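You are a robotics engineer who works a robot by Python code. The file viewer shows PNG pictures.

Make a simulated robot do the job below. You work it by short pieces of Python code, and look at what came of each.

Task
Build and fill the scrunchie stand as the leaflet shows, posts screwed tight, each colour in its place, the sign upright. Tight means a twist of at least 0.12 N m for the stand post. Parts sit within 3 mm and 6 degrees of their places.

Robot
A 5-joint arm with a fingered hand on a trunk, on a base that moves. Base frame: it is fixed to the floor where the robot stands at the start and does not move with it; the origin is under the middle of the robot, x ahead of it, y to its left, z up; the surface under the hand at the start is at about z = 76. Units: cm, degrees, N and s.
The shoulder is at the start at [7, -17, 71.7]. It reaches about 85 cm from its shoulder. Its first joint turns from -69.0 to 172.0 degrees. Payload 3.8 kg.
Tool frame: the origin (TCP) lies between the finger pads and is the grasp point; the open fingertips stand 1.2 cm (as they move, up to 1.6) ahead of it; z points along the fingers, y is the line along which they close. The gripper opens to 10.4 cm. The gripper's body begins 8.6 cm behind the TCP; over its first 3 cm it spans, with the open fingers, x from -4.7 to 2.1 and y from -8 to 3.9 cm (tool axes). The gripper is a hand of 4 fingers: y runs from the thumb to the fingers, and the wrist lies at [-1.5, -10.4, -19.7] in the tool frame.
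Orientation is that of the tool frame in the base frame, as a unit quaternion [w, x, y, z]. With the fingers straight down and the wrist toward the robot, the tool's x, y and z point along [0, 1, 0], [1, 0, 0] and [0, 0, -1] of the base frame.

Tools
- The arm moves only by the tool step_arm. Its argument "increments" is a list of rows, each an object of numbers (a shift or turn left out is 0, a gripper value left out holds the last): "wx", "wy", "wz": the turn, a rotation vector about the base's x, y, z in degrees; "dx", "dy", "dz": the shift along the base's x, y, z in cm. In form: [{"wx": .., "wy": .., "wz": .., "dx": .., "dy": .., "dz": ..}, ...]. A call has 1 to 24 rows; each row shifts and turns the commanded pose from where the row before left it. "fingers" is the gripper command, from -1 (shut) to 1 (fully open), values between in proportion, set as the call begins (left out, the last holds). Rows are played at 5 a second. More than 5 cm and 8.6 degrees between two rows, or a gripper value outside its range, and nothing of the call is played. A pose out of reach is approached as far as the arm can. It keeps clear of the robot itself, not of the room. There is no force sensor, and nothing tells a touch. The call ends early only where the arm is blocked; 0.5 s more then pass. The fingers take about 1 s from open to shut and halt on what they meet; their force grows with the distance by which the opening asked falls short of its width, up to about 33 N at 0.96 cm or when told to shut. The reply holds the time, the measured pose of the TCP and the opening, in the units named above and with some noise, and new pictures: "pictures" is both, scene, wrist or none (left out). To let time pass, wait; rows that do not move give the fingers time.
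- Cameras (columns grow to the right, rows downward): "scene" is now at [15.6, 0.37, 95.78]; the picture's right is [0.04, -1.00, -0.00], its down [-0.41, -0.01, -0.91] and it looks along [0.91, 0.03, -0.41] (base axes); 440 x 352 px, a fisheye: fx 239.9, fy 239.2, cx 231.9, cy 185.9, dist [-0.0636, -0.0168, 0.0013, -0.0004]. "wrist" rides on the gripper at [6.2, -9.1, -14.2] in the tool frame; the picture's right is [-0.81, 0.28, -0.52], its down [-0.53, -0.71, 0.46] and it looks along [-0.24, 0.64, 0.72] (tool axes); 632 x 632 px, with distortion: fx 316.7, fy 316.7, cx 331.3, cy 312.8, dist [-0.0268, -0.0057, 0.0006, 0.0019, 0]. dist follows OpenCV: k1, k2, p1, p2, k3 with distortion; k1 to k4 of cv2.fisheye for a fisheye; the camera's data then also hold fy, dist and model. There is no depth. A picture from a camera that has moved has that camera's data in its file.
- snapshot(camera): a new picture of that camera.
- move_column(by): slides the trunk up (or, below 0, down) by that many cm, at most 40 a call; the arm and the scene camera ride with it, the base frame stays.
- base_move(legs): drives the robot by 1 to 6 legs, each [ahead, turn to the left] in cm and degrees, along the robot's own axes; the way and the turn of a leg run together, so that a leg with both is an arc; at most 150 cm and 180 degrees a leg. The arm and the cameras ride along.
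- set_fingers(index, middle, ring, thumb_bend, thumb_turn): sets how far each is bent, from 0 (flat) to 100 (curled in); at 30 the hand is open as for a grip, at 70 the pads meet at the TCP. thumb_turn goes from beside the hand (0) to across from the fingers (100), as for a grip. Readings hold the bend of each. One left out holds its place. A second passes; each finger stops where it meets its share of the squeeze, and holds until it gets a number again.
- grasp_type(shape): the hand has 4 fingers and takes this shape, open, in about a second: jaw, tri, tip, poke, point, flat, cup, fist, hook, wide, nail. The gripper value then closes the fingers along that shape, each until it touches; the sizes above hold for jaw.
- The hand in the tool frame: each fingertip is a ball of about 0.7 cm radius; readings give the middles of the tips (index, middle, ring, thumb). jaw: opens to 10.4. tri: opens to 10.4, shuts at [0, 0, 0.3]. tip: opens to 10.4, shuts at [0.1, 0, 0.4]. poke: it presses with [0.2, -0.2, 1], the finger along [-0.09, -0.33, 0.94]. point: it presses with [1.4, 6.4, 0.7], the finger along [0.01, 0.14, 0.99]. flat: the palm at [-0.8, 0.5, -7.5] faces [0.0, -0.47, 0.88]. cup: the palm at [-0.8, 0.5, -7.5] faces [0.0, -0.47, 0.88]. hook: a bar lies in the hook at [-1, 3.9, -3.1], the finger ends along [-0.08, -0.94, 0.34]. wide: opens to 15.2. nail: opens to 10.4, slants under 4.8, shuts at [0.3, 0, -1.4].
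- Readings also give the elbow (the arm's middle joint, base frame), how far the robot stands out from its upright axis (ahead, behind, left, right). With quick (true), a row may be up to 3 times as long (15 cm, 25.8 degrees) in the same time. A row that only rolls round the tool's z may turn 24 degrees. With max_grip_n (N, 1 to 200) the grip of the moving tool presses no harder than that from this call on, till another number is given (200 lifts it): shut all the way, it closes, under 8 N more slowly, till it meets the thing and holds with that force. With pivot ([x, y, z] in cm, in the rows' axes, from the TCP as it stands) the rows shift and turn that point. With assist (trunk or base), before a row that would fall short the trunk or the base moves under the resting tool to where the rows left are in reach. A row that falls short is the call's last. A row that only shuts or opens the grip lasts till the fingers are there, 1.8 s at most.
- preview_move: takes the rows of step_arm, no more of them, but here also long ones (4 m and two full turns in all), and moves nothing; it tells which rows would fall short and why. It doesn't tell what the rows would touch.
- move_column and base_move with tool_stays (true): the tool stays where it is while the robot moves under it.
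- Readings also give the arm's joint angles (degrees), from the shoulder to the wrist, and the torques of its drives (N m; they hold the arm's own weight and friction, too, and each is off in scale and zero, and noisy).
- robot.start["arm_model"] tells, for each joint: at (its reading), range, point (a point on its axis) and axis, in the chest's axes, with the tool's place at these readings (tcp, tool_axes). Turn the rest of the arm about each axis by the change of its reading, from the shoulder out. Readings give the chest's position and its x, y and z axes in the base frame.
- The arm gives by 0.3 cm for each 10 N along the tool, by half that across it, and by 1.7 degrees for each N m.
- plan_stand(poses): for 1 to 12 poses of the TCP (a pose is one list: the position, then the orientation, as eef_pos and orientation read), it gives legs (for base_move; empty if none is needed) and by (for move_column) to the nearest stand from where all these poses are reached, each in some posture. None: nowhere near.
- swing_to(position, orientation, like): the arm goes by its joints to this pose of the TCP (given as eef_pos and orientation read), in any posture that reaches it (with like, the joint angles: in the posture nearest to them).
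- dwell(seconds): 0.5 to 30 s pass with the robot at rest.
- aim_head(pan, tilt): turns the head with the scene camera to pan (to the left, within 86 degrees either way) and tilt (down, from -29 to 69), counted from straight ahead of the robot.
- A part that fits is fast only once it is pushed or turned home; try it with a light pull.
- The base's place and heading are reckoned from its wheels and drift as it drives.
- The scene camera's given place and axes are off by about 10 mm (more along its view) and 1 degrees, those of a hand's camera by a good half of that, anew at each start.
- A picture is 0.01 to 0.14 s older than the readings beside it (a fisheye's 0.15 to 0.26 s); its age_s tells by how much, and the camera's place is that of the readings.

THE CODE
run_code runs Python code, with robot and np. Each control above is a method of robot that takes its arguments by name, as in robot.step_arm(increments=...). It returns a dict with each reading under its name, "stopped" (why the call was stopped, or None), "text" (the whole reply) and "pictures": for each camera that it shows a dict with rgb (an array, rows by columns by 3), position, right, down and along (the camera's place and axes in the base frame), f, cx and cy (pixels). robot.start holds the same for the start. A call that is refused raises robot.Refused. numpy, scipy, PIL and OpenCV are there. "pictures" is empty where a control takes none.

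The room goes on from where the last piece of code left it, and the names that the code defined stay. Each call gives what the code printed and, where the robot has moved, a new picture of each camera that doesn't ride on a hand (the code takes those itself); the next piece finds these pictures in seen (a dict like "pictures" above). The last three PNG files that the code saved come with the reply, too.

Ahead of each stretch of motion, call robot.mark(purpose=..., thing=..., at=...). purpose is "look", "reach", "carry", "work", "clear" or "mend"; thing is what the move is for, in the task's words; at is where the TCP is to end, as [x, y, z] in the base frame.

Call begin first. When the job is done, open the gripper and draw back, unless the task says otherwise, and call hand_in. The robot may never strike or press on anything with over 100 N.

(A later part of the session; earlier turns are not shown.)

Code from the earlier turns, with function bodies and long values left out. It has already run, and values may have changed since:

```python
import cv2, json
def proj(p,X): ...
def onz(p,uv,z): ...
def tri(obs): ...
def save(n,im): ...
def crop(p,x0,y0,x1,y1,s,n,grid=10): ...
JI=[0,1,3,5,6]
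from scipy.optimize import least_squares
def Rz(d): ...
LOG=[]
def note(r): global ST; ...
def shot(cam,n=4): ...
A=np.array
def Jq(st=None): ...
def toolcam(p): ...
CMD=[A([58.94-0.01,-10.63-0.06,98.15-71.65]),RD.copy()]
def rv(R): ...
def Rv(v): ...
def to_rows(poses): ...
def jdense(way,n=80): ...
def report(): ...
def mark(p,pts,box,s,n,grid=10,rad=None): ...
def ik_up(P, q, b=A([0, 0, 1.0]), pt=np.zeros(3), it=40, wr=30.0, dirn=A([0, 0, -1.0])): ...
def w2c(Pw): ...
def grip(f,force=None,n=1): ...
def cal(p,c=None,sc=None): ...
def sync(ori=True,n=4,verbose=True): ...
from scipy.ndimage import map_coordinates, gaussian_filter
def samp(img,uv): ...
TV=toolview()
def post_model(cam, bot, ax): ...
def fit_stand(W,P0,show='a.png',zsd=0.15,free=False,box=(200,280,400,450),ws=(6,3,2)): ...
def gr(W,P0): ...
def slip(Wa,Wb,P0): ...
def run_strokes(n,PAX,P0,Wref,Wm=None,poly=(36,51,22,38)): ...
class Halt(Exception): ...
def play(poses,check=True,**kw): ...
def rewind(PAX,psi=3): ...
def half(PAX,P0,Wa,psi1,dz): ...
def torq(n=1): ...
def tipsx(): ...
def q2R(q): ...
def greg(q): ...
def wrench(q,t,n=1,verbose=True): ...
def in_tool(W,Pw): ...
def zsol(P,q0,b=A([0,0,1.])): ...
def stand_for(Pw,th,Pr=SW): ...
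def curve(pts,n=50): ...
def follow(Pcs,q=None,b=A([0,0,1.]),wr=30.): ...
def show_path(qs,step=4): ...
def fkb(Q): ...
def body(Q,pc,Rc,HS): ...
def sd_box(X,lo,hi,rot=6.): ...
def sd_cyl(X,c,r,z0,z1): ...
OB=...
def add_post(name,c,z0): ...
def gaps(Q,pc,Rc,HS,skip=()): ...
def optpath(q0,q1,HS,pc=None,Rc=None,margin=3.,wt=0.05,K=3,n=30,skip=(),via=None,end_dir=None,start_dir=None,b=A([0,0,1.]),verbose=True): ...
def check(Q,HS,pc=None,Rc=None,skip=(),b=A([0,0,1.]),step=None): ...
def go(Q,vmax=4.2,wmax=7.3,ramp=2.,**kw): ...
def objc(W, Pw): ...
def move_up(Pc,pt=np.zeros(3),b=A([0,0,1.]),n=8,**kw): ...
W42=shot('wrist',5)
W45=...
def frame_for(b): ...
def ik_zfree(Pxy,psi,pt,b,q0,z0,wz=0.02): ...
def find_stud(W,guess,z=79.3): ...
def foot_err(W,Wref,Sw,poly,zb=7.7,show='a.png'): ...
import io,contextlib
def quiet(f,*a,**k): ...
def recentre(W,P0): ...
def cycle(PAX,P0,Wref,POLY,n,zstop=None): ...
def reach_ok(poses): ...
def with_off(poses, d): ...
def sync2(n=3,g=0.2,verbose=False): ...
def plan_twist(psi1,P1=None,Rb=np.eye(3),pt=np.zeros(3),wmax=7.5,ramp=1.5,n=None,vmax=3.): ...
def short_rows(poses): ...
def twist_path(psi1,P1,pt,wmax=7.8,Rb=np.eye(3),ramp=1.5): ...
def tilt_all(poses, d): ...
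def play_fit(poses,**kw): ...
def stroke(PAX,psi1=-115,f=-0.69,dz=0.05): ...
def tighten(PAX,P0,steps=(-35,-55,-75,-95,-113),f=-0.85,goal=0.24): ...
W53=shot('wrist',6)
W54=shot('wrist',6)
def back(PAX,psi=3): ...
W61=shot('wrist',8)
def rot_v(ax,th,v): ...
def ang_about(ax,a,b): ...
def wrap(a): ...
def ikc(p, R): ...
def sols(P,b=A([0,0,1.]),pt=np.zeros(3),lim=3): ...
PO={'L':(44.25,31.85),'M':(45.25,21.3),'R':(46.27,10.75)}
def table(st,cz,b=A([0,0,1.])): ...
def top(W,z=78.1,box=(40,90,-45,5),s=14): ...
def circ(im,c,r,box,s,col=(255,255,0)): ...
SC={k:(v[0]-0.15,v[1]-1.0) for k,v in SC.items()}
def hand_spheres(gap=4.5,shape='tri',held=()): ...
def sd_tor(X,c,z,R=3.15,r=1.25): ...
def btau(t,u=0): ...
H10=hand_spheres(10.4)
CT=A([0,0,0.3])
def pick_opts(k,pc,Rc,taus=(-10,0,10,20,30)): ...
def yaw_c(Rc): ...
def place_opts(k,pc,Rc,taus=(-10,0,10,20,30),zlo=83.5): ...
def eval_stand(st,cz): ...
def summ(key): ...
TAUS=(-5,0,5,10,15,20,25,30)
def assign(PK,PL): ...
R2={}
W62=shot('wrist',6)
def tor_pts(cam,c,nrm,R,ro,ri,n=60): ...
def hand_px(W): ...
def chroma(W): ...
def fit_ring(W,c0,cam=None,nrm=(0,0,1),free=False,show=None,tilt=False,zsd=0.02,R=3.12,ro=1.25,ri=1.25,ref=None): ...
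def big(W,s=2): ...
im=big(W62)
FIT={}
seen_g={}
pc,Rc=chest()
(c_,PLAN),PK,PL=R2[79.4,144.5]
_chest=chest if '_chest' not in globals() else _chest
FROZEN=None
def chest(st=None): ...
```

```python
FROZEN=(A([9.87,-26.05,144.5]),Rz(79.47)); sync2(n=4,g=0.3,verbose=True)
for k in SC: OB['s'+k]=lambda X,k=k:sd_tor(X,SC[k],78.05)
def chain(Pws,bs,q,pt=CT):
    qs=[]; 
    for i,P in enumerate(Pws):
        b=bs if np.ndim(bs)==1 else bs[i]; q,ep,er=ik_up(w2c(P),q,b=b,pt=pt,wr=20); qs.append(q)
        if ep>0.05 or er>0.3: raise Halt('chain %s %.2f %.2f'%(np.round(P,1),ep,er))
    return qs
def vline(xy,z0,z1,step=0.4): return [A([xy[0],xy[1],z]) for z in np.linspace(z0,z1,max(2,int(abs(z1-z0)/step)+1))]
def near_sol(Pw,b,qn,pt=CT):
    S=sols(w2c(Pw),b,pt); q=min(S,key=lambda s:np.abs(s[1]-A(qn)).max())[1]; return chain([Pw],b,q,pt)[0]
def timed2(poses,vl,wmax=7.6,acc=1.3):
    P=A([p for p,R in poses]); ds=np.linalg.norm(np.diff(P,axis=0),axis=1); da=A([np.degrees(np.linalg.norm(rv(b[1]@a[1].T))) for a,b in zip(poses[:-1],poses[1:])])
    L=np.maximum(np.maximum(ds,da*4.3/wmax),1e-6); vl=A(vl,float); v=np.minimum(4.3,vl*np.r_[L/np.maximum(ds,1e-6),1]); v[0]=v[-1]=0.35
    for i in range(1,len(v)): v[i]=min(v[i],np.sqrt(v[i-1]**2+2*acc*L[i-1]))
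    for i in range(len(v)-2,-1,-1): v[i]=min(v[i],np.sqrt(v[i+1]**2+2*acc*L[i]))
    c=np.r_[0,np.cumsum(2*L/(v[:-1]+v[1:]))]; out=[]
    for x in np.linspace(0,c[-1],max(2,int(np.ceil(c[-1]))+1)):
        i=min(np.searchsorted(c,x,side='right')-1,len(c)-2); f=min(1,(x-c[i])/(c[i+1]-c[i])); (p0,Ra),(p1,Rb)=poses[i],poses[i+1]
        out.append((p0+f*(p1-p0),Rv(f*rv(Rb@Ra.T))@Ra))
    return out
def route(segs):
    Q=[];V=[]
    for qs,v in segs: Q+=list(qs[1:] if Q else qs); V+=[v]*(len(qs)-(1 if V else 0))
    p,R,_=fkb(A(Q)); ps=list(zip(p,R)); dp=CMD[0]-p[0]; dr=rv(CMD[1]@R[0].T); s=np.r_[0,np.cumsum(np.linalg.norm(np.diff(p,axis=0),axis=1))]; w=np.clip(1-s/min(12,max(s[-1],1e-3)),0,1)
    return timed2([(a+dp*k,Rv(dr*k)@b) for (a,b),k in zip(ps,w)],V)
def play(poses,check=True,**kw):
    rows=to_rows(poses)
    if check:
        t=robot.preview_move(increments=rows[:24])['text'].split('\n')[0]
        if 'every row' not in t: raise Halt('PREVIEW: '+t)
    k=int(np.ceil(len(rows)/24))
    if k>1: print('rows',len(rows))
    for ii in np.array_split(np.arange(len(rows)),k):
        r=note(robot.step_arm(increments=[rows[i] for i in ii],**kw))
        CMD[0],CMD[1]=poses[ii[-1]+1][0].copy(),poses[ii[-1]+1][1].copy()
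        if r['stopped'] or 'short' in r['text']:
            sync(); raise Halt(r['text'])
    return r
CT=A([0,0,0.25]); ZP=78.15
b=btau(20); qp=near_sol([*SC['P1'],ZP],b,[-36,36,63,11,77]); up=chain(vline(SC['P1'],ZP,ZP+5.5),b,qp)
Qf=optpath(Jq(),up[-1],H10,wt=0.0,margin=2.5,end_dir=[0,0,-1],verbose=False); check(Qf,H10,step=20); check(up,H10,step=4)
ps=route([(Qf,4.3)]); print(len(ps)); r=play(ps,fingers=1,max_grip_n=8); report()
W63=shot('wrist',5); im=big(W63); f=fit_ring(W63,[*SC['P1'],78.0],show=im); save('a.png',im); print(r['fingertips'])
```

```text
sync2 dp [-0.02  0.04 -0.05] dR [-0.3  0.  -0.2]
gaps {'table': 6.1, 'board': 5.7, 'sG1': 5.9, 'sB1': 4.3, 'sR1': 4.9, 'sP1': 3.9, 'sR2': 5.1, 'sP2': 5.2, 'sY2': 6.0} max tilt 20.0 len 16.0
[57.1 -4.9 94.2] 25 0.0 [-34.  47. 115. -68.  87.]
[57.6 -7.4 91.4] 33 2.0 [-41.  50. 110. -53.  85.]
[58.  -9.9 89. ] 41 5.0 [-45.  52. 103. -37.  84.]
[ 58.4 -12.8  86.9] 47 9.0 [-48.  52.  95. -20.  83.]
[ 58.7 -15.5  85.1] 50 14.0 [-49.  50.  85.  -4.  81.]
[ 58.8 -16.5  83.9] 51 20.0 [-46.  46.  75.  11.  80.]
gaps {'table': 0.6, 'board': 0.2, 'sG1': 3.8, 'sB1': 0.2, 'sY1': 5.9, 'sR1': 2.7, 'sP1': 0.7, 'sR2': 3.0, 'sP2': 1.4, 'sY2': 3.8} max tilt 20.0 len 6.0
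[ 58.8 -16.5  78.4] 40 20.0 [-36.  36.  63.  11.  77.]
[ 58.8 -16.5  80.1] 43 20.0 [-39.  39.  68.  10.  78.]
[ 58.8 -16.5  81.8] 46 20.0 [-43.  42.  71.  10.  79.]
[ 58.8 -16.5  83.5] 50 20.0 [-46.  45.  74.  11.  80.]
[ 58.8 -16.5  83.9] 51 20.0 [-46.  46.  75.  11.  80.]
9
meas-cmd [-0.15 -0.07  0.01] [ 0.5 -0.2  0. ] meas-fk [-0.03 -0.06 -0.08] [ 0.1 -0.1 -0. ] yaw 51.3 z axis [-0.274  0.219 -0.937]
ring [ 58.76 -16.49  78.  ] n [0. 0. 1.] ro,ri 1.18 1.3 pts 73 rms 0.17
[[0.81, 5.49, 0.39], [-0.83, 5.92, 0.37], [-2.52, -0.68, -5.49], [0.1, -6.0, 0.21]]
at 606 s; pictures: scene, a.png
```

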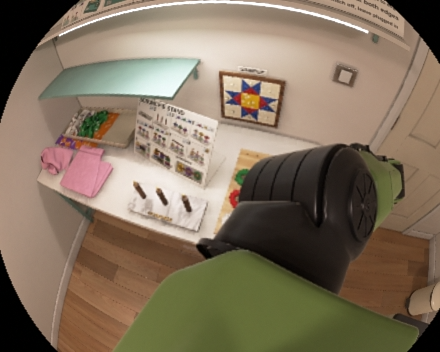

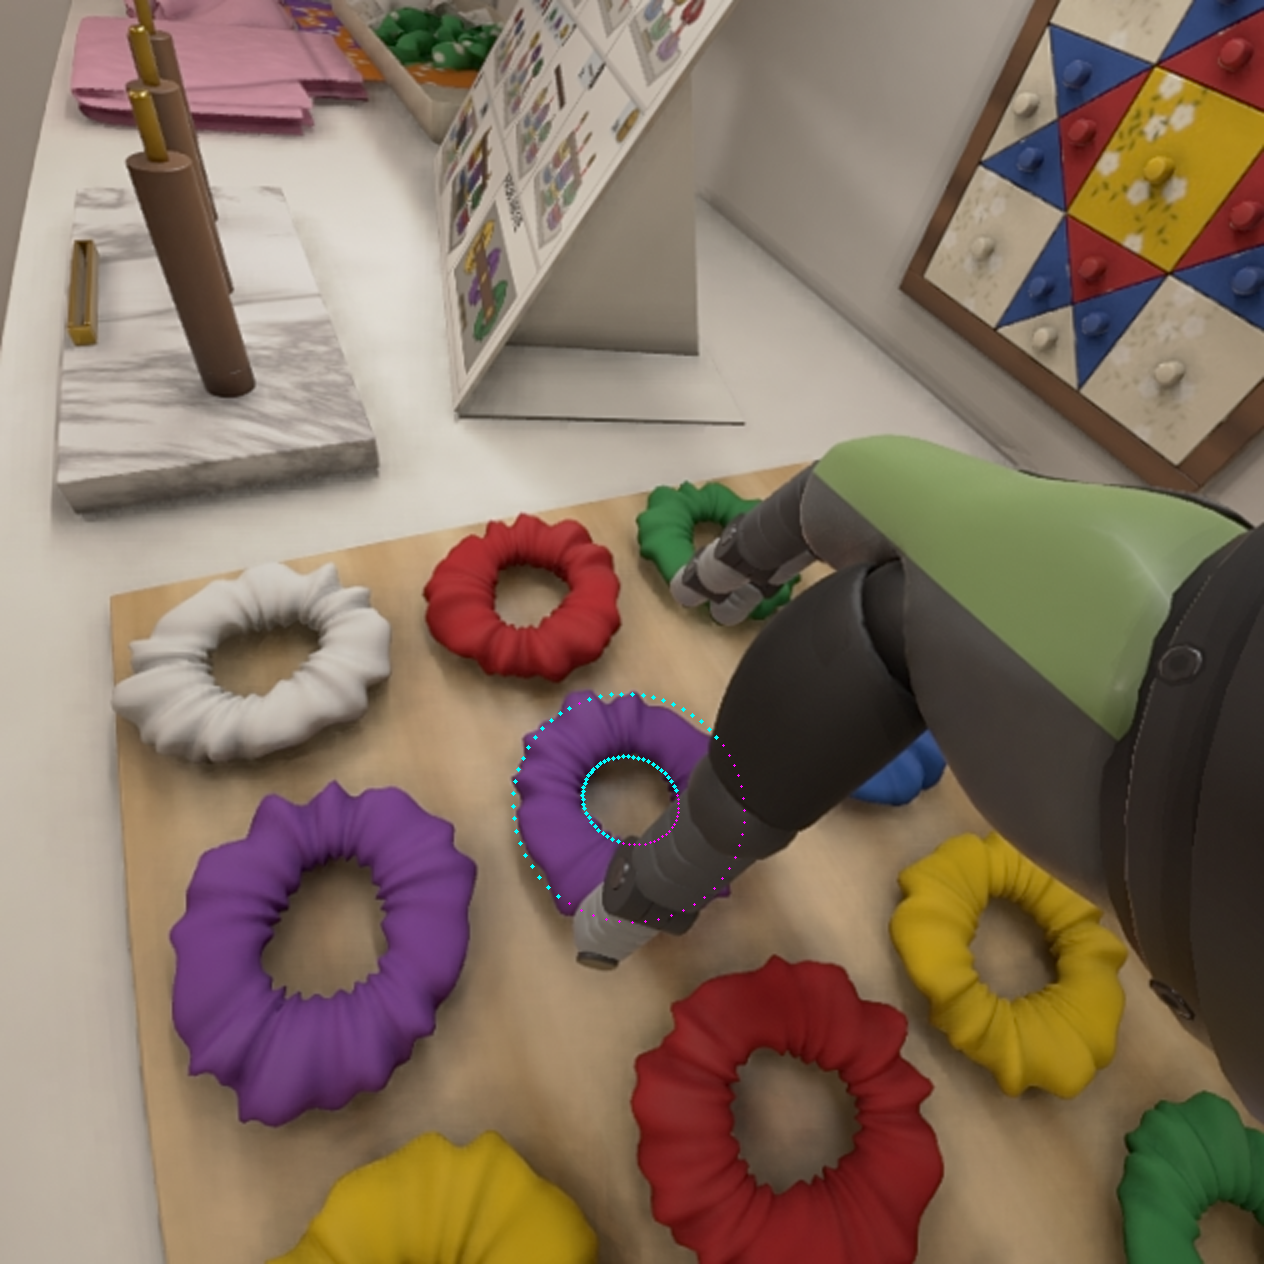

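```python
for k in ('R1','P1','Y1','R2','W1','P2'):
    a=quiet(fit_ring,W62,[*SC[k],78.0])[0]; b_=quiet(fit_ring,W63,[*SC[k],78.0])[0]
    X,e=tri([(cal(W62),proj(cal(W62),a)[0]),(cal(W63),proj(cal(W63),b_)[0])]); print(k,a[:2].round(2),b_[:2].round(2),X.round(2))
fR=fit_stand(W63,[46.27,10.75,78.1],show='a.png',box=(30,10,160,215),zsd=0.1,ws=(5,3,2))
for k,uv in (('R',(70,46.5)),('M',(70.5,15.5))): print(k,proj(cal(W63),[*PO[k],90.9]))
mark(W62,[[*PO['R'],78.1],[39.4,4.4,78.1],[52.7,6.0,78.1]],(0,240,160,460),4,'b.png'); mark(W61,[[39.4,4.4,78.1],[52.7,6.0,78.1]],(180,400,350,550),5,'c.png')
```

```text
R1 [57.64 -5.95] [57.65 -6.07] [57.69 -5.96 77.86]
P1 [ 58.74 -16.4 ] [ 58.76 -16.49] [ 58.8  -16.45  77.88]
Y1 [ 70.07 -25.91] [ 70.13 -26.19] [ 70.44 -26.23  77.59]
R2 [ 59.73 -26.95] [ 59.75 -27.24] [ 59.93 -27.3   77.53]
W1 [47.12 -6.91] [47.08 -6.8 ] [47.11 -6.9  78.12]
P2 [ 48.33 -17.46] [ 48.36 -17.7 ] [ 48.33 -17.6   77.7 ]
standing post foot [46.   11.2  78.12] lean [-0.1 -0. ] res 0.31 78
R [[72.4335513 48.8825428]]
M [[71.56583191 15.89730505]]
at 606 s; pictures: a.png, b.png, c.png
```

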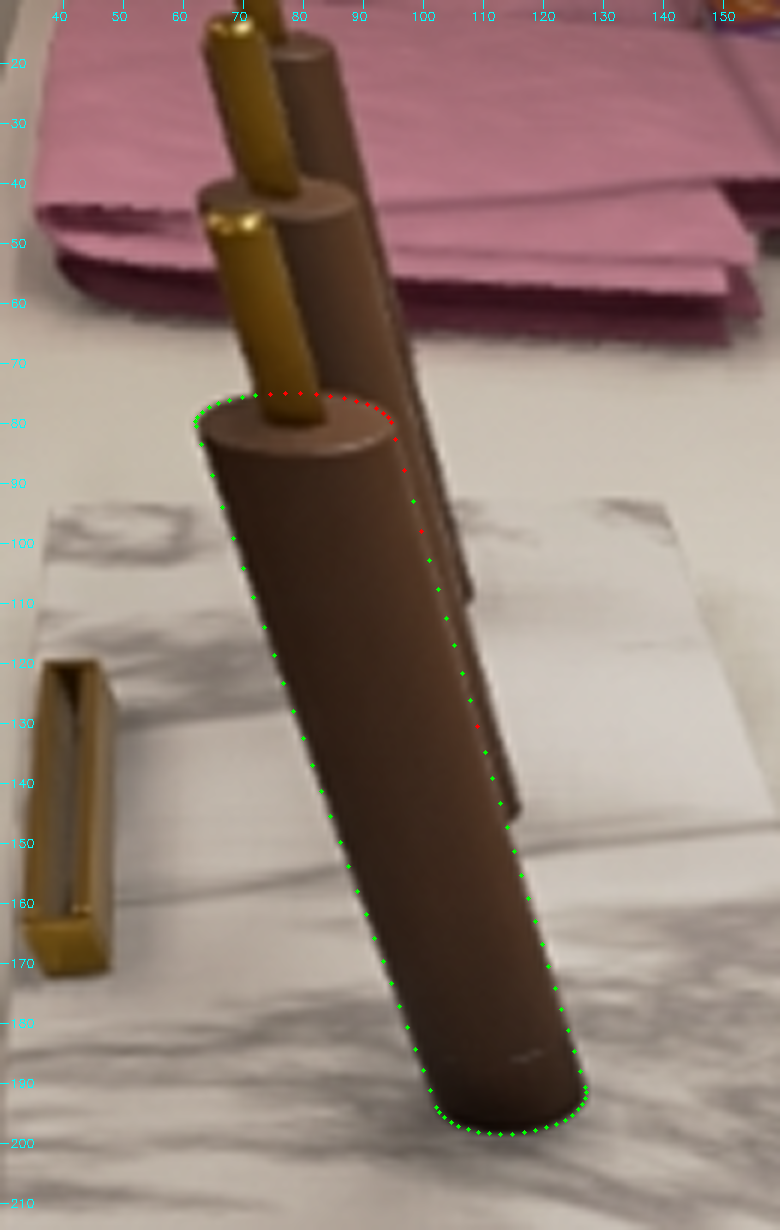

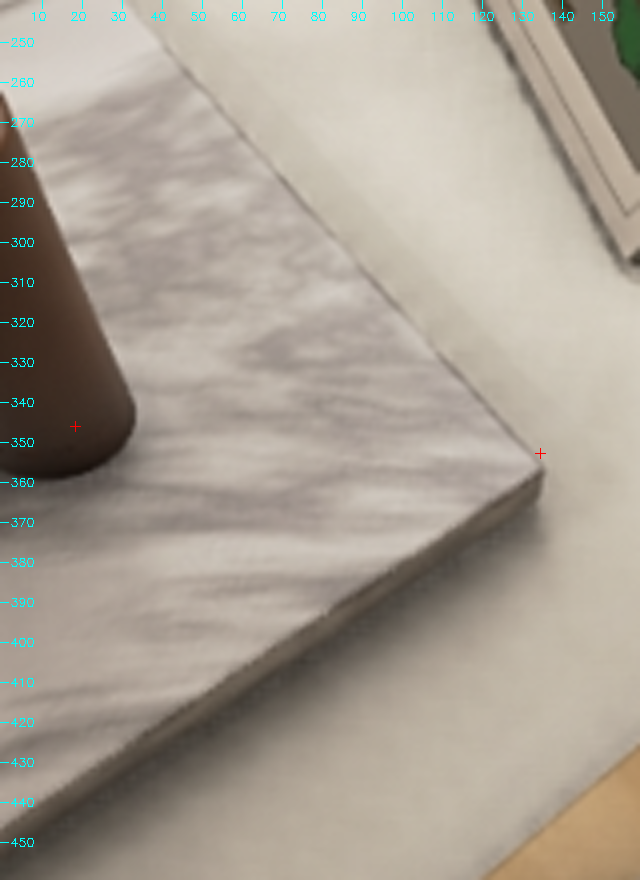

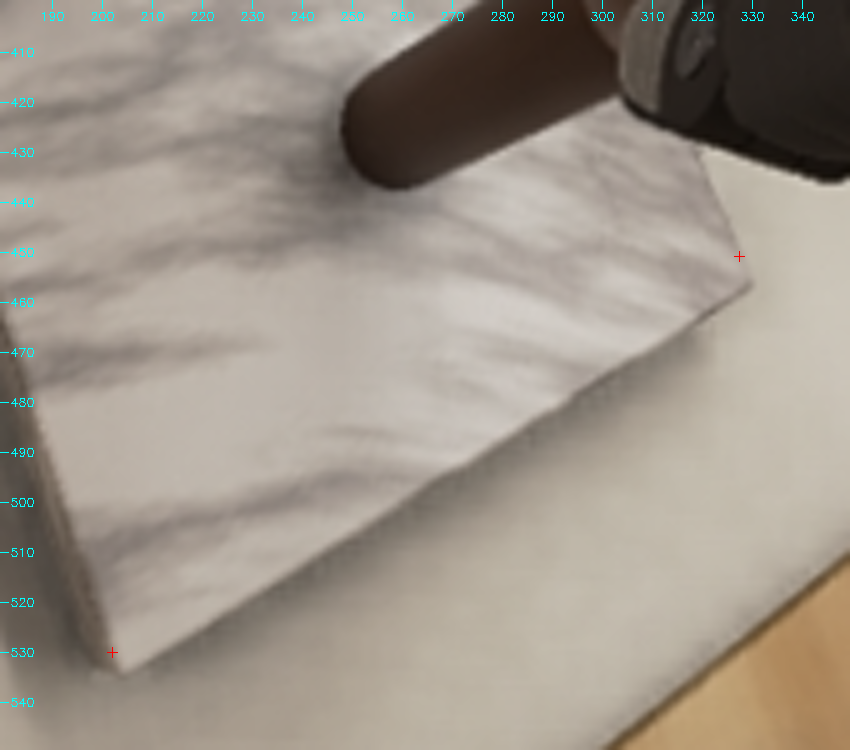

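```python
ZP=78.05; ZR=77.9
PO={'R':(45.97,10.95),'M':(44.95,21.45),'L':(43.93,31.95)}
for k in PO: add_post('p'+k,PO[k],78.1)
OB['board']=lambda X:sd_box(X,(40.8,-48,70),(83,-5,76.75))
SC['P1']=(58.79,-16.47)
dn=chain(vline(SC['P1'],ZP+5.5,ZP),b,Jq()); r=play(route([(dn,2.0)])); report(); Wa=shot('wrist',3); print(wrench(Jq(),A(r['joint torques'])[JI])[0].round(1))
im=big(Wa); fa=fit_ring(Wa,[*SC['P1'],ZR],show=im); print(in_tool(Wa,fa[0]).round(2))
r=grip(0.45,8); print(r['finger_gap'],r['fingertips'],r['t']); W64=shot('wrist',4); im2=big(W64); fb=fit_ring(W64,[*SC['P1'],ZR],show=im2,tilt=True,zsd=0.1); print(in_tool(W64,fb[0]).round(2))
save('a.png',np.hstack([im[450:1050,400:1000],im2[450:1050,400:1000]]))
```

```text
meas-cmd [ 0.07 -0.06 -0.01] [ 0.2 -0.2  0.2] meas-fk [ 0.07 -0.15 -0.09] [-0.   0.1  0. ] yaw 40.5 z axis [-0.225  0.264 -0.938]
[-0.2  0.4 -0.8  0.  -0.   0. ]
ring [ 58.86 -16.31  77.9 ] n [0. 0. 1.] ro,ri 1.25 1.26 pts 70 rms 0.15
[-0.02  0.11  0.59]
8.27 [[0.91, 4.89, 0.48], [-0.83, 4.77, 0.37], [-2.51, -0.49, -6.44], [-0.01, -4.85, 0.34]] 609.8
ring [ 58.94 -16.12  77.9 ] n [ 0.04 -0.05  1.  ] ro,ri 1.25 1.25 pts 68 rms 0.13
[0.01 0.34 0.62]
at 610 s; pictures: scene, a.png
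```

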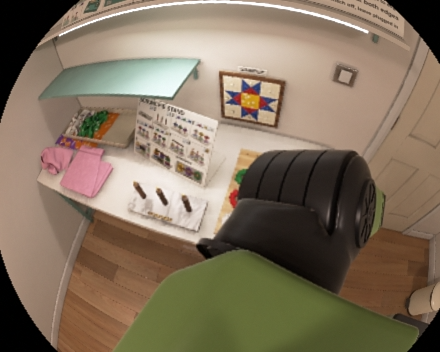

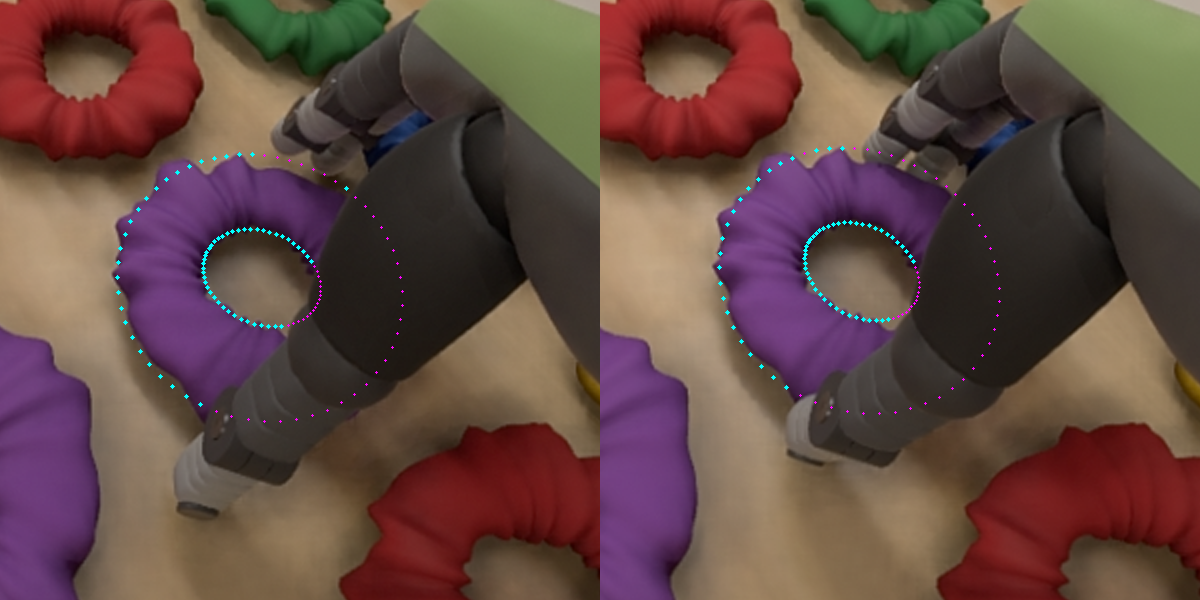

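```python
def ring_spheres(c,b):
    e2=A([0,1.,0]); e1=np.cross(e2,b); return [[*(A(c)+3.15*(np.cos(a)*e1+np.sin(a)*e2)),1.3] for a in np.linspace(0,2*np.pi,12,endpoint=False)]
RC=A([0.0,0.25,0.6]); del OB['sP1']; HR=hand_spheres(8.3,held=ring_spheres(RC,b))
robot.mark(purpose="carry", thing="purple scrunchie to the right post", at=[46,11,81])
up=chain(vline(SC['P1'],ZP,ZP+3.0),b,Jq()); bp=btau(24)
qt=near_sol([*PO['R'],94.2],bp,[-25,25,105,-45,60],pt=RC); print(qt)
Qf=optpath(up[-1],qt,HR,wt=0.02,b=b,margin=2.5,start_dir=[0,0,1],verbose=False); check(Qf,HR,b=b,step=12)
ps=route([(up,2.5),(Qf,4.3)]); print(len(ps)); r=play(ps); report(); print(r['finger_gap'])
W65=shot('wrist',5); Rt=toolcam(W65); cw=cal(W65)['position']+ (A([cal(W65)[k] for k in('right','down','along')]).T@A([TV[k] for k in('right','down','along')]))@(RC-TV['position'])
im=big(W65); fb=fit_ring(W65,cw,nrm=-Rt@b,show=im,tilt=True,zsd=0.15); print(in_tool(W65,fb[0]).round(2))
for k in PO:
    for z in (78.1,88.55,90.9): u=proj(cal(W65),[*PO[k],z])[0]; cv2.drawMarker(im,(int(2*u[0]+1),int(2*u[1]+1)),(255,0,0),cv2.MARKER_CROSS,12,1)
save('a.png',im)
```

```text
[-17.71480629  23.53809253 111.23387623 -54.12005185  70.30558815]
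gaps {'table': 3.1, 'pM': 6.5, 'pR': 2.4, 'board': 2.7, 'sG1': 5.6, 'sB1': 2.3, 'sY1': 6.4, 'sR1': 2.4, 'sR2': 2.8, 'sW1': 5.5, 'sP2': 2.6, 'sY2': 5.4} max tilt 5.0 len 34.0
[ 58.9 -16.5  81.3] 45 0.0 [-42.  41.  70.  10.  79.]
[ 58.4 -15.6  83.1] 47 2.0 [-45.  44.  78.   4.  80.]
[ 57.1 -12.8  84.9] 48 3.0 [-46.  46.  86.  -4.  81.]
[55.2 -9.  86.9] 48 2.0 [-45.  47.  94. -12.  81.]
[53.1 -5.  89.1] 47 2.0 [-42.  45. 101. -20.  81.]
[50.9 -1.  91.3] 45 3.0 [-38.  42. 107. -28.  80.]
[49.   2.7 93.4] 42 4.0 [-33.  38. 112. -37.  78.]
[47.6  6.2 94.7] 38 5.0 [-27.  32. 113. -44.  75.]
[46.3  9.7 94.9] 34 4.0 [-20.  25. 112. -52.  71.]
[45.9 10.6 94.7] 33 4.0 [-18.  24. 111. -54.  70.]
13
meas-cmd [-0.06  0.16 -0.24] [ 0.3 -0.4  0.3] meas-fk [-0.06 -0.05 -0.26] [0.  0.1 0. ] yaw 32.9 z axis [-0.224  0.349 -0.91 ]
8.27
ring [46.   11.09 94.12] n [ 0.05 -0.09  0.99] ro,ri 1.24 1.23 pts 68 rms 0.14
[0.03 0.39 0.66]
at 613 s; pictures: scene, a.png
```

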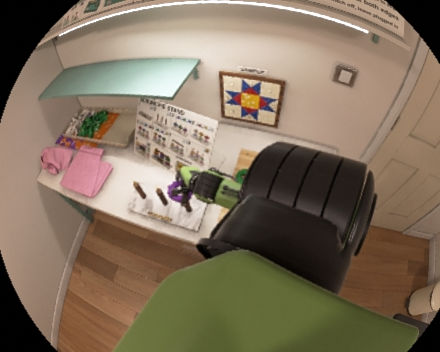

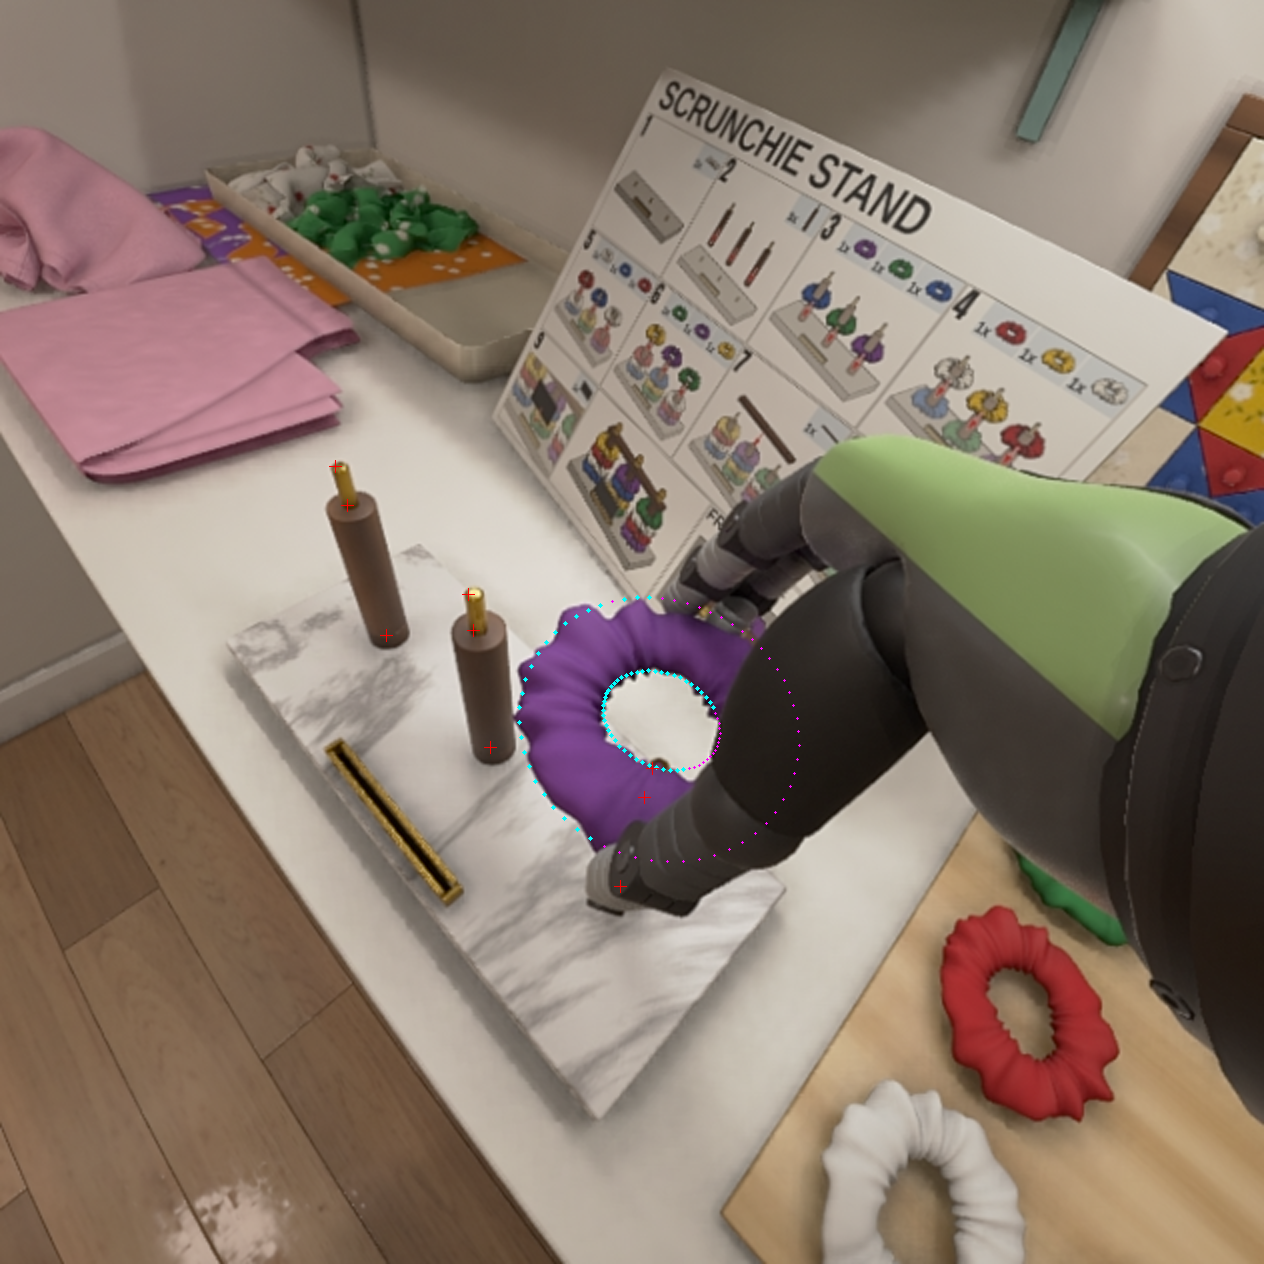

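```python
fL=fit_stand(W65,[*PO['L'],78.1],show=None,zsd=0.1,ws=(5,3,2,1.5)); fM=fit_stand(W65,[*PO['M'],78.1],show='b.png',box=(215,285,275,390),zsd=0.1,ws=(4,3,2,1.5)); print(2*fM-fL)
crop(W65,310,365,350,400,16,'a.png'); print(onz(cal(W65),A([[329.5,384],[237.7,296.5],[170.5,233]]),90.9).round(2))
```

```text
standing post foot [44.13 32.02 77.95] lean [-0.  -0.1] res 0.3 91
standing post foot [45.16 21.4  78.03] lean [ 0. -0.] res 0.29 90
[46.19487012 10.78331467 78.11090897]
[[46.17 10.78 90.9 ]
 [45.2  21.29 90.9 ]
 [44.16 31.77 90.9 ]]
at 613 s; pictures: b.png, a.png
```

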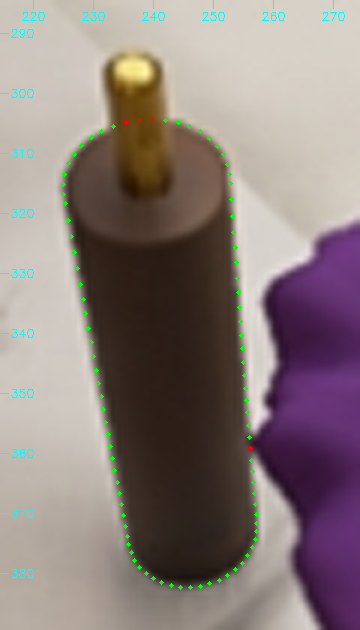

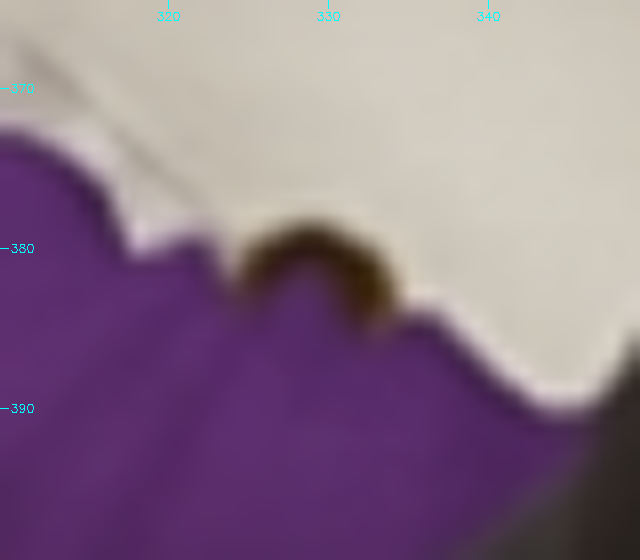

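```python
PO={'L':(44.14,31.9),'M':(45.17,21.35),'R':(46.19,10.8)}
for k in PO: add_post('p'+k,PO[k],78.1)
RC=A([0.02,0.33,0.62]); dn=chain(vline(PO['R'],93.0,80.0),bp,Jq(),pt=RC); check(dn,H10,b=b,step=8)
r=play(route([(jdense([Jq(),dn[0]],4),1.5),(dn,2.2)])); report(); Wa=shot('wrist',3); print(r['finger_gap'],wrench(Jq(),A(r['joint torques'])[JI])[0].round(1))
robot.mark(purpose="clear", thing="purple scrunchie", at=[46.2,10.8,93])
r=grip(0.95); Wb=shot('wrist',3); save('a.png',np.hstack([big(Wa)[300:1100,200:1000],big(Wb)[300:1100,200:1000]]))
```

```text
gaps {'leaf': 7.4, 'table': 2.7, 'marble': 0.9, 'slot': 7.7, 'pM': 6.4, 'pR': 0.8, 'board': 7.6} max tilt 4.0 len 13.0
[46.1 10.4 93.6] 33 4.0 [-18.  23. 109. -51.  70.]
[46.1 10.4 90.3] 34 4.0 [-17.  21. 102. -45.  67.]
[46.1 10.4 87.1] 36 4.0 [-16.  19.  94. -38.  64.]
[46.1 10.4 83.8] 36 4.0 [-14.  18.  86. -32.  62.]
[46.1 10.4 80.6] 37 4.0 [-11.  16.  77. -25.  60.]
meas-cmd [ 0.2  -0.08 -0.14] [ 0.   0.  -0.2] meas-fk [ 0.13  0.   -0.05] [-0.1  0.   0. ] yaw 36.7 z axis [-0.244  0.326 -0.913]
7.93 [ 0.1  0.4  0.5  0.  -0.   0. ]
at 621 s; pictures: scene, a.png
```

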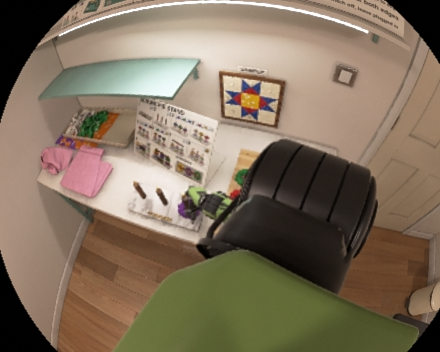

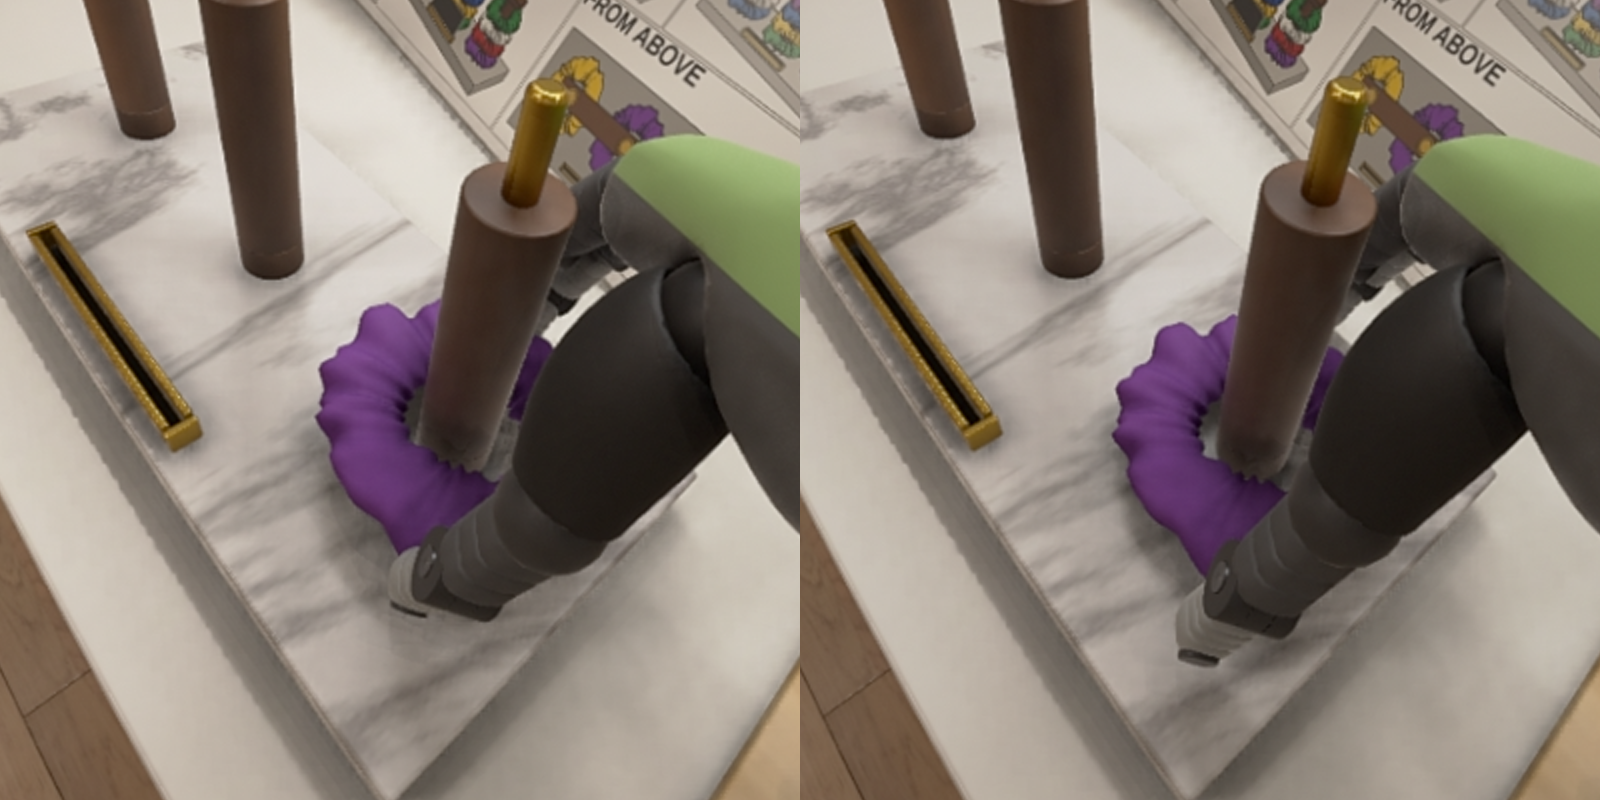

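```python
def post_mask(W,keys='LMR'):
    m=np.zeros((632,632),np.uint8); c=cal(W)
    for k in keys:
        U,_,_=post_model(c,A([*PO[k],78.1]),A([0,0,1.]))
        if (np.abs(U)<3000).all(): cv2.fillConvexPoly(m,cv2.convexHull(U.round().astype(np.int32)),1)
    return cv2.dilate(m,np.ones((5,5)))
_hand_px=hand_px if '_hand_px' not in globals() else _hand_px
def hand_px(W): return _hand_px(W)|(post_mask(W) if W.get('pm') else 0)
Wb['pm']=True; im=big(Wb); f=fit_ring(Wb,[*PO['R'],79.25],show=im,zsd=0.1); fp=fit_stand(Wb,[*PO['R'],78.1],show=None,zsd=0.05); save('a.png',im[300:1100,200:1000])
STK={k:0 for k in PO}
def add_stack(k):
    STK[k]+=1; OB['k'+k]=lambda X,k=k:np.min([sd_tor(X,PO[k],79.3+2.3*i) for i in range(STK[k])],0)
add_stack('R')
def plan_reach(k,tau,qn,lift=1.5,bcur=None,pt0=CT):
    b=btau(tau); qp=near_sol([*SC[k],ZP],b,qn); dn=chain(vline(SC[k],ZP,ZP+3.2),b,qp)[::-1]
    pc,Rc=chest(); p0=pc+Rc@(CMD[0]+CMD[1]@pt0); bc=CMD[1].T@A([0,0,-1.]); up=chain(vline(p0[:2],p0[2],p0[2]+lift),bc,Jq(),pt=pt0)
    Qf=optpath(up[-1],dn[0],H10,wt=0.0,margin=2.2,start_dir=[0,0,1],end_dir=[0,0,-1],K=4,n=36,verbose=False); check(up+Qf,H10); check(dn,H10)
    return b,[(up,2.5),(Qf,4.3),(dn,1.8)]
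b,segs=plan_reach('B1',15,[-25,39,52,5,91]); check(segs[1][0],H10,step=10); print(len(route(segs)))
```

```text
ring [46.26 10.96 79.25] n [0. 0. 1.] ro,ri 1.26 1.25 pts 32 rms 0.14
standing post foot [46.23 11.13 78.05] lean [ 0.1 -0.1] res 0.53 41
gaps {'leaf': 4.4, 'table': 2.7, 'marble': 0.9, 'slot': 7.7, 'pM': 6.4, 'pR': 0.8, 'board': 3.5, 'bar': 2.1, 'rest': 2.5, 'sG1': 2.2, 'sB1': 2.1, 'sY1': 5.6, 'sR1': 2.2, 'sR2': 5.4, 'sW1': 2.6, 'sP2': 7.2, 'kR': 0.6} max tilt 27.0 len 36.0
gaps {'table': 0.6, 'board': 0.3, 'bar': 1.3, 'rest': 0.5, 'sG1': 4.5, 'sB1': 0.7, 'sY1': 4.3, 'sR1': 7.9, 'sR2': 4.8} max tilt 15.0 len 3.0
gaps {'leaf': 4.4, 'table': 3.8, 'marble': 2.4, 'slot': 7.9, 'pM': 6.4, 'pR': 1.4, 'board': 3.5, 'bar': 2.1, 'rest': 2.5, 'sG1': 2.2, 'sB1': 2.1, 'sY1': 5.6, 'sR1': 2.2, 'sR2': 5.4, 'sW1': 2.6, 'sP2': 7.2, 'kR': 1.2} max tilt 27.0 len 35.0
[46.1 10.4 82.1] 37 24.0 [-12.  17.  81. -28.  61.]
[46.8  9.6 82.3] 36 27.0 [-14.  18.  81. -24.  64.]
[49.1  7.3 82.4] 36 27.0 [-17.  22.  81. -21.  67.]
[52.   4.1 82.5] 36 25.0 [-21.  26.  81. -17.  70.]
[55.1  0.8 82.7] 37 23.0 [-24.  31.  80. -14.  73.]
[58.  -2.4 82.8] 38 21.0 [-28.  36.  79. -11.  76.]
[61.  -5.6 82.9] 38 19.0 [-30.  39.  76.  -9.  79.]
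[63.9 -9.  82.7] 37 16.0 [-32.  42.  73.  -7.  82.]
[ 66.7 -12.3  82.4] 34 14.0 [-34.  44.  69.  -5.  85.]
[ 68.6 -14.7  82. ] 31 13.0 [-34.  45.  65.  -3.  88.]
[ 69.1 -15.4  81.5] 27 15.0 [-33.  45.  62.  -2.  91.]
14
at 621 s; pictures: a.png
```

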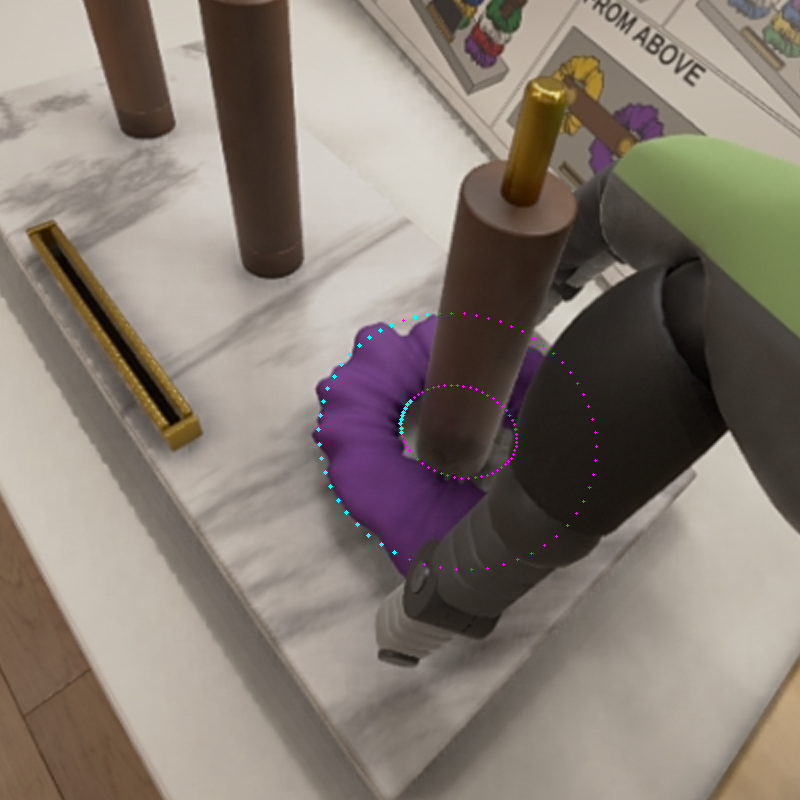

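```python
def refit(keys,Ws):
    for k in keys:
        out=[]
        for W in Ws:
            buf=io.StringIO()
            with contextlib.redirect_stdout(buf): f=fit_ring(W,[*SC[k],ZR])
            if f is not None: out.append((f[0][:2].round(2).tolist(),int(buf.getvalue().split('pts')[1].split()[0])))
        print(k,np.round(SC[k],2),out)
refit(['G1','B1','Y1','G2','R2','B2','Y2','W2'],[W53,W54,W62,W63,W64])
def timed2(poses,vl,wmax=7.6,acc=1.3,alat=1.0):
    P=A([p for p,R in poses]); dP=np.diff(P,axis=0); ds=np.linalg.norm(dP,axis=1); da=A([np.degrees(np.linalg.norm(rv(b[1]@a[1].T))) for a,b in zip(poses[:-1],poses[1:])])
    L=np.maximum(np.maximum(ds,da*4.3/wmax),1e-6); vl=A(vl,float).copy(); s=np.r_[0,np.cumsum(ds)]
    if s[-1]>3:
        at=lambda x:np.stack([np.interp(x,s,P[:,i]) for i in range(3)],1); h=1.2; kap=np.linalg.norm(at(s+h)-2*P+at(s-h),axis=1)/h**2; kap[(s<h)|(s>s[-1]-h)]=0
        vl=np.minimum(vl,np.sqrt(alat/np.maximum(kap,1e-6)))
    v=np.minimum(4.3,vl*np.r_[L/np.maximum(ds,1e-6),1]); v[0]=v[-1]=0.35
    for i in range(1,len(v)): v[i]=min(v[i],np.sqrt(v[i-1]**2+2*acc*L[i-1]))
    for i in range(len(v)-2,-1,-1): v[i]=min(v[i],np.sqrt(v[i+1]**2+2*acc*L[i]))
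    c=np.r_[0,np.cumsum(2*L/(v[:-1]+v[1:]))]; out=[]
    for x in np.linspace(0,c[-1],max(2,int(np.ceil(c[-1]))+1)):
        i=min(np.searchsorted(c,x,side='right')-1,len(c)-2); f=min(1,(x-c[i])/(c[i+1]-c[i])); (p0,Ra),(p1,Rb)=poses[i],poses[i+1]
        out.append((p0+f*(p1-p0),Rv(f*rv(Rb@Ra.T))@Ra))
    return out
def plan_reach(k,tau,qn,lift=1.5,pt0=CT,margin=3.0,top=3.8):
    b=btau(tau); qp=near_sol([*SC[k],ZP],b,qn); dn=chain(vline(SC[k],ZP,ZP+top),b,qp)[::-1]
    pc,Rc=chest(); p0=pc+Rc@(CMD[0]+CMD[1]@pt0); bc=CMD[1].T@A([0,0,-1.]); up=chain(vline(p0[:2],p0[2],p0[2]+lift),bc,Jq(),pt=pt0)
    Qf=optpath(up[-1],dn[0],H10,wt=0.0,margin=margin,start_dir=[0,0,1],end_dir=[0,0,-1],K=4,n=36,verbose=False); check2(up+Qf,H10); check2(dn,H10)
    return b,[(up,2.5),(Qf,4.3),(dn,1.8)]
def check2(Q,HS,thr=2.5):
    pc,Rc=chest(); g,p,R=gaps(A(Q),pc,Rc,HS); print('  gaps',{k:round(float(v.min()),1) for k,v in g.items() if v.min()<thr+2.5*(k=='leaf')},'zmax',(p[:,2].max()+pc[2]).round(1)); return min(v.min() for v in g.values())
```

```text
G1 [68.01 -4.76] [([68.1, -5.19], 116), ([68.1, -4.79], 95), ([68.28, -5.02], 32), ([68.06, -4.56], 90)]
B1 [ 69.05 -15.3 ] [([69.58, -15.55], 49), ([69.14, -15.81], 92), ([69.29, -15.31], 44)]
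Y1 [ 70.05 -25.9 ] [([70.35, -26.6], 26), ([70.15, -25.98], 116), ([70.2, -26.2], 94)]
G2 [ 71.24 -36.46] [([71.32, -36.54], 109), ([71.44, -36.77], 33)]
R2 [ 59.72 -26.96] [([59.88, -27.22], 95), ([59.78, -27.03], 106), ([59.78, -27.25], 103), ([59.65, -27.11], 103)]
B2 [ 60.85 -37.3 ] [([60.71, -37.62], 70), ([61.01, -37.53], 44)]
Y2 [ 49.45 -27.9 ] [([49.34, -28.55], 60), ([49.19, -28.32], 20)]
W2 [ 50.6 -38.3] [([50.88, -39.74], 13)]
at 621 s; pictures: none, as the robot has not moved
```

```python
SC.update(B1=(69.2,-15.3),Y1=(70.15,-26.05),G2=(71.3,-36.55),R2=(59.75,-27.1),B2=(60.85,-37.5),Y2=(49.35,-28.2),W2=(50.6,-38.6),R1=(57.68,-5.97),W1=(47.1,-6.9),P2=(48.33,-17.55),G1=(68.07,-4.7))
NAME=dict(B='blue',G='green',P='purple',W='white',Y='yellow',R='red'); SIDE=dict(L='left',M='middle',R='right')
def tool_w(W):
    c=cal(W); R=A([c[k] for k in('right','down','along')]).T@A([TV[k] for k in('right','down','along')]); return c['position']-R@TV['position'],R
def take(k,tau,qn,pre=None):
    global b,RC,WG
    b,segs=plan_reach(k,tau,qn); ps=route(segs)
    robot.mark(purpose="reach", thing=NAME[k[0]]+" scrunchie", at=[*map(float,SC[k]),78.3])
    r=play(ps,fingers=1); Wa=shot('wrist',3); im=big(Wa); fa=fit_ring(Wa,[*SC[k],ZR],show=im); ct=in_tool(Wa,fa[0]); w=wrench(Jq(),A(r['joint torques'])[JI])[0]
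    print('rows',len(ps)-1,'t',r['t'],'ring in tool',ct.round(2),'F',w[:3].round(1)); save('a.png',im[450:1050,400:1000])
    if abs(ct[0])>0.7 or abs(ct[1])>0.8: raise Halt('off centre')
    r=grip(0.45,8); WG=shot('wrist',3); im2=big(WG); fb=fit_ring(WG,fa[0],show=im2,tilt=True,zsd=0.1); RC=in_tool(WG,fb[0]); print('gap',r['finger_gap'],'RC',RC.round(2))
    save('a.png',np.hstack([im[450:1050,400:1000],im2[450:1050,400:1000]]))
    if not 7.7<r['finger_gap']<9.2: raise Halt('gap')
    del OB['s'+k]; return Wa
Wa=take('B1',15,[-25,39,52,5,91])
```

```text
gaps {'marble': 0.9, 'pR': 0.8, 'bar': 2.2, 'kR': 0.6} zmax 83.8
  gaps {'table': 0.6, 'board': 0.3, 'bar': 1.1, 'rest': 0.5, 'sB1': 0.7} zmax 82.1
ring [ 68.1  -15.48  77.9 ] n [0. 0. 1.] ro,ri 1.25 1.27 pts 46 rms 0.23
rows 16 t 624.2 ring in tool [-0.22  0.32  1.75] F [-3.9 -5.2 22.5]
ring [ 67.86 -16.14  77.95] n [0.11 0.   0.99] ro,ri 1.26 1.26 pts 39 rms 0.23
gap 8.07 RC [-0.37  0.38  1.62]
at 627 s; pictures: scene, a.png
```

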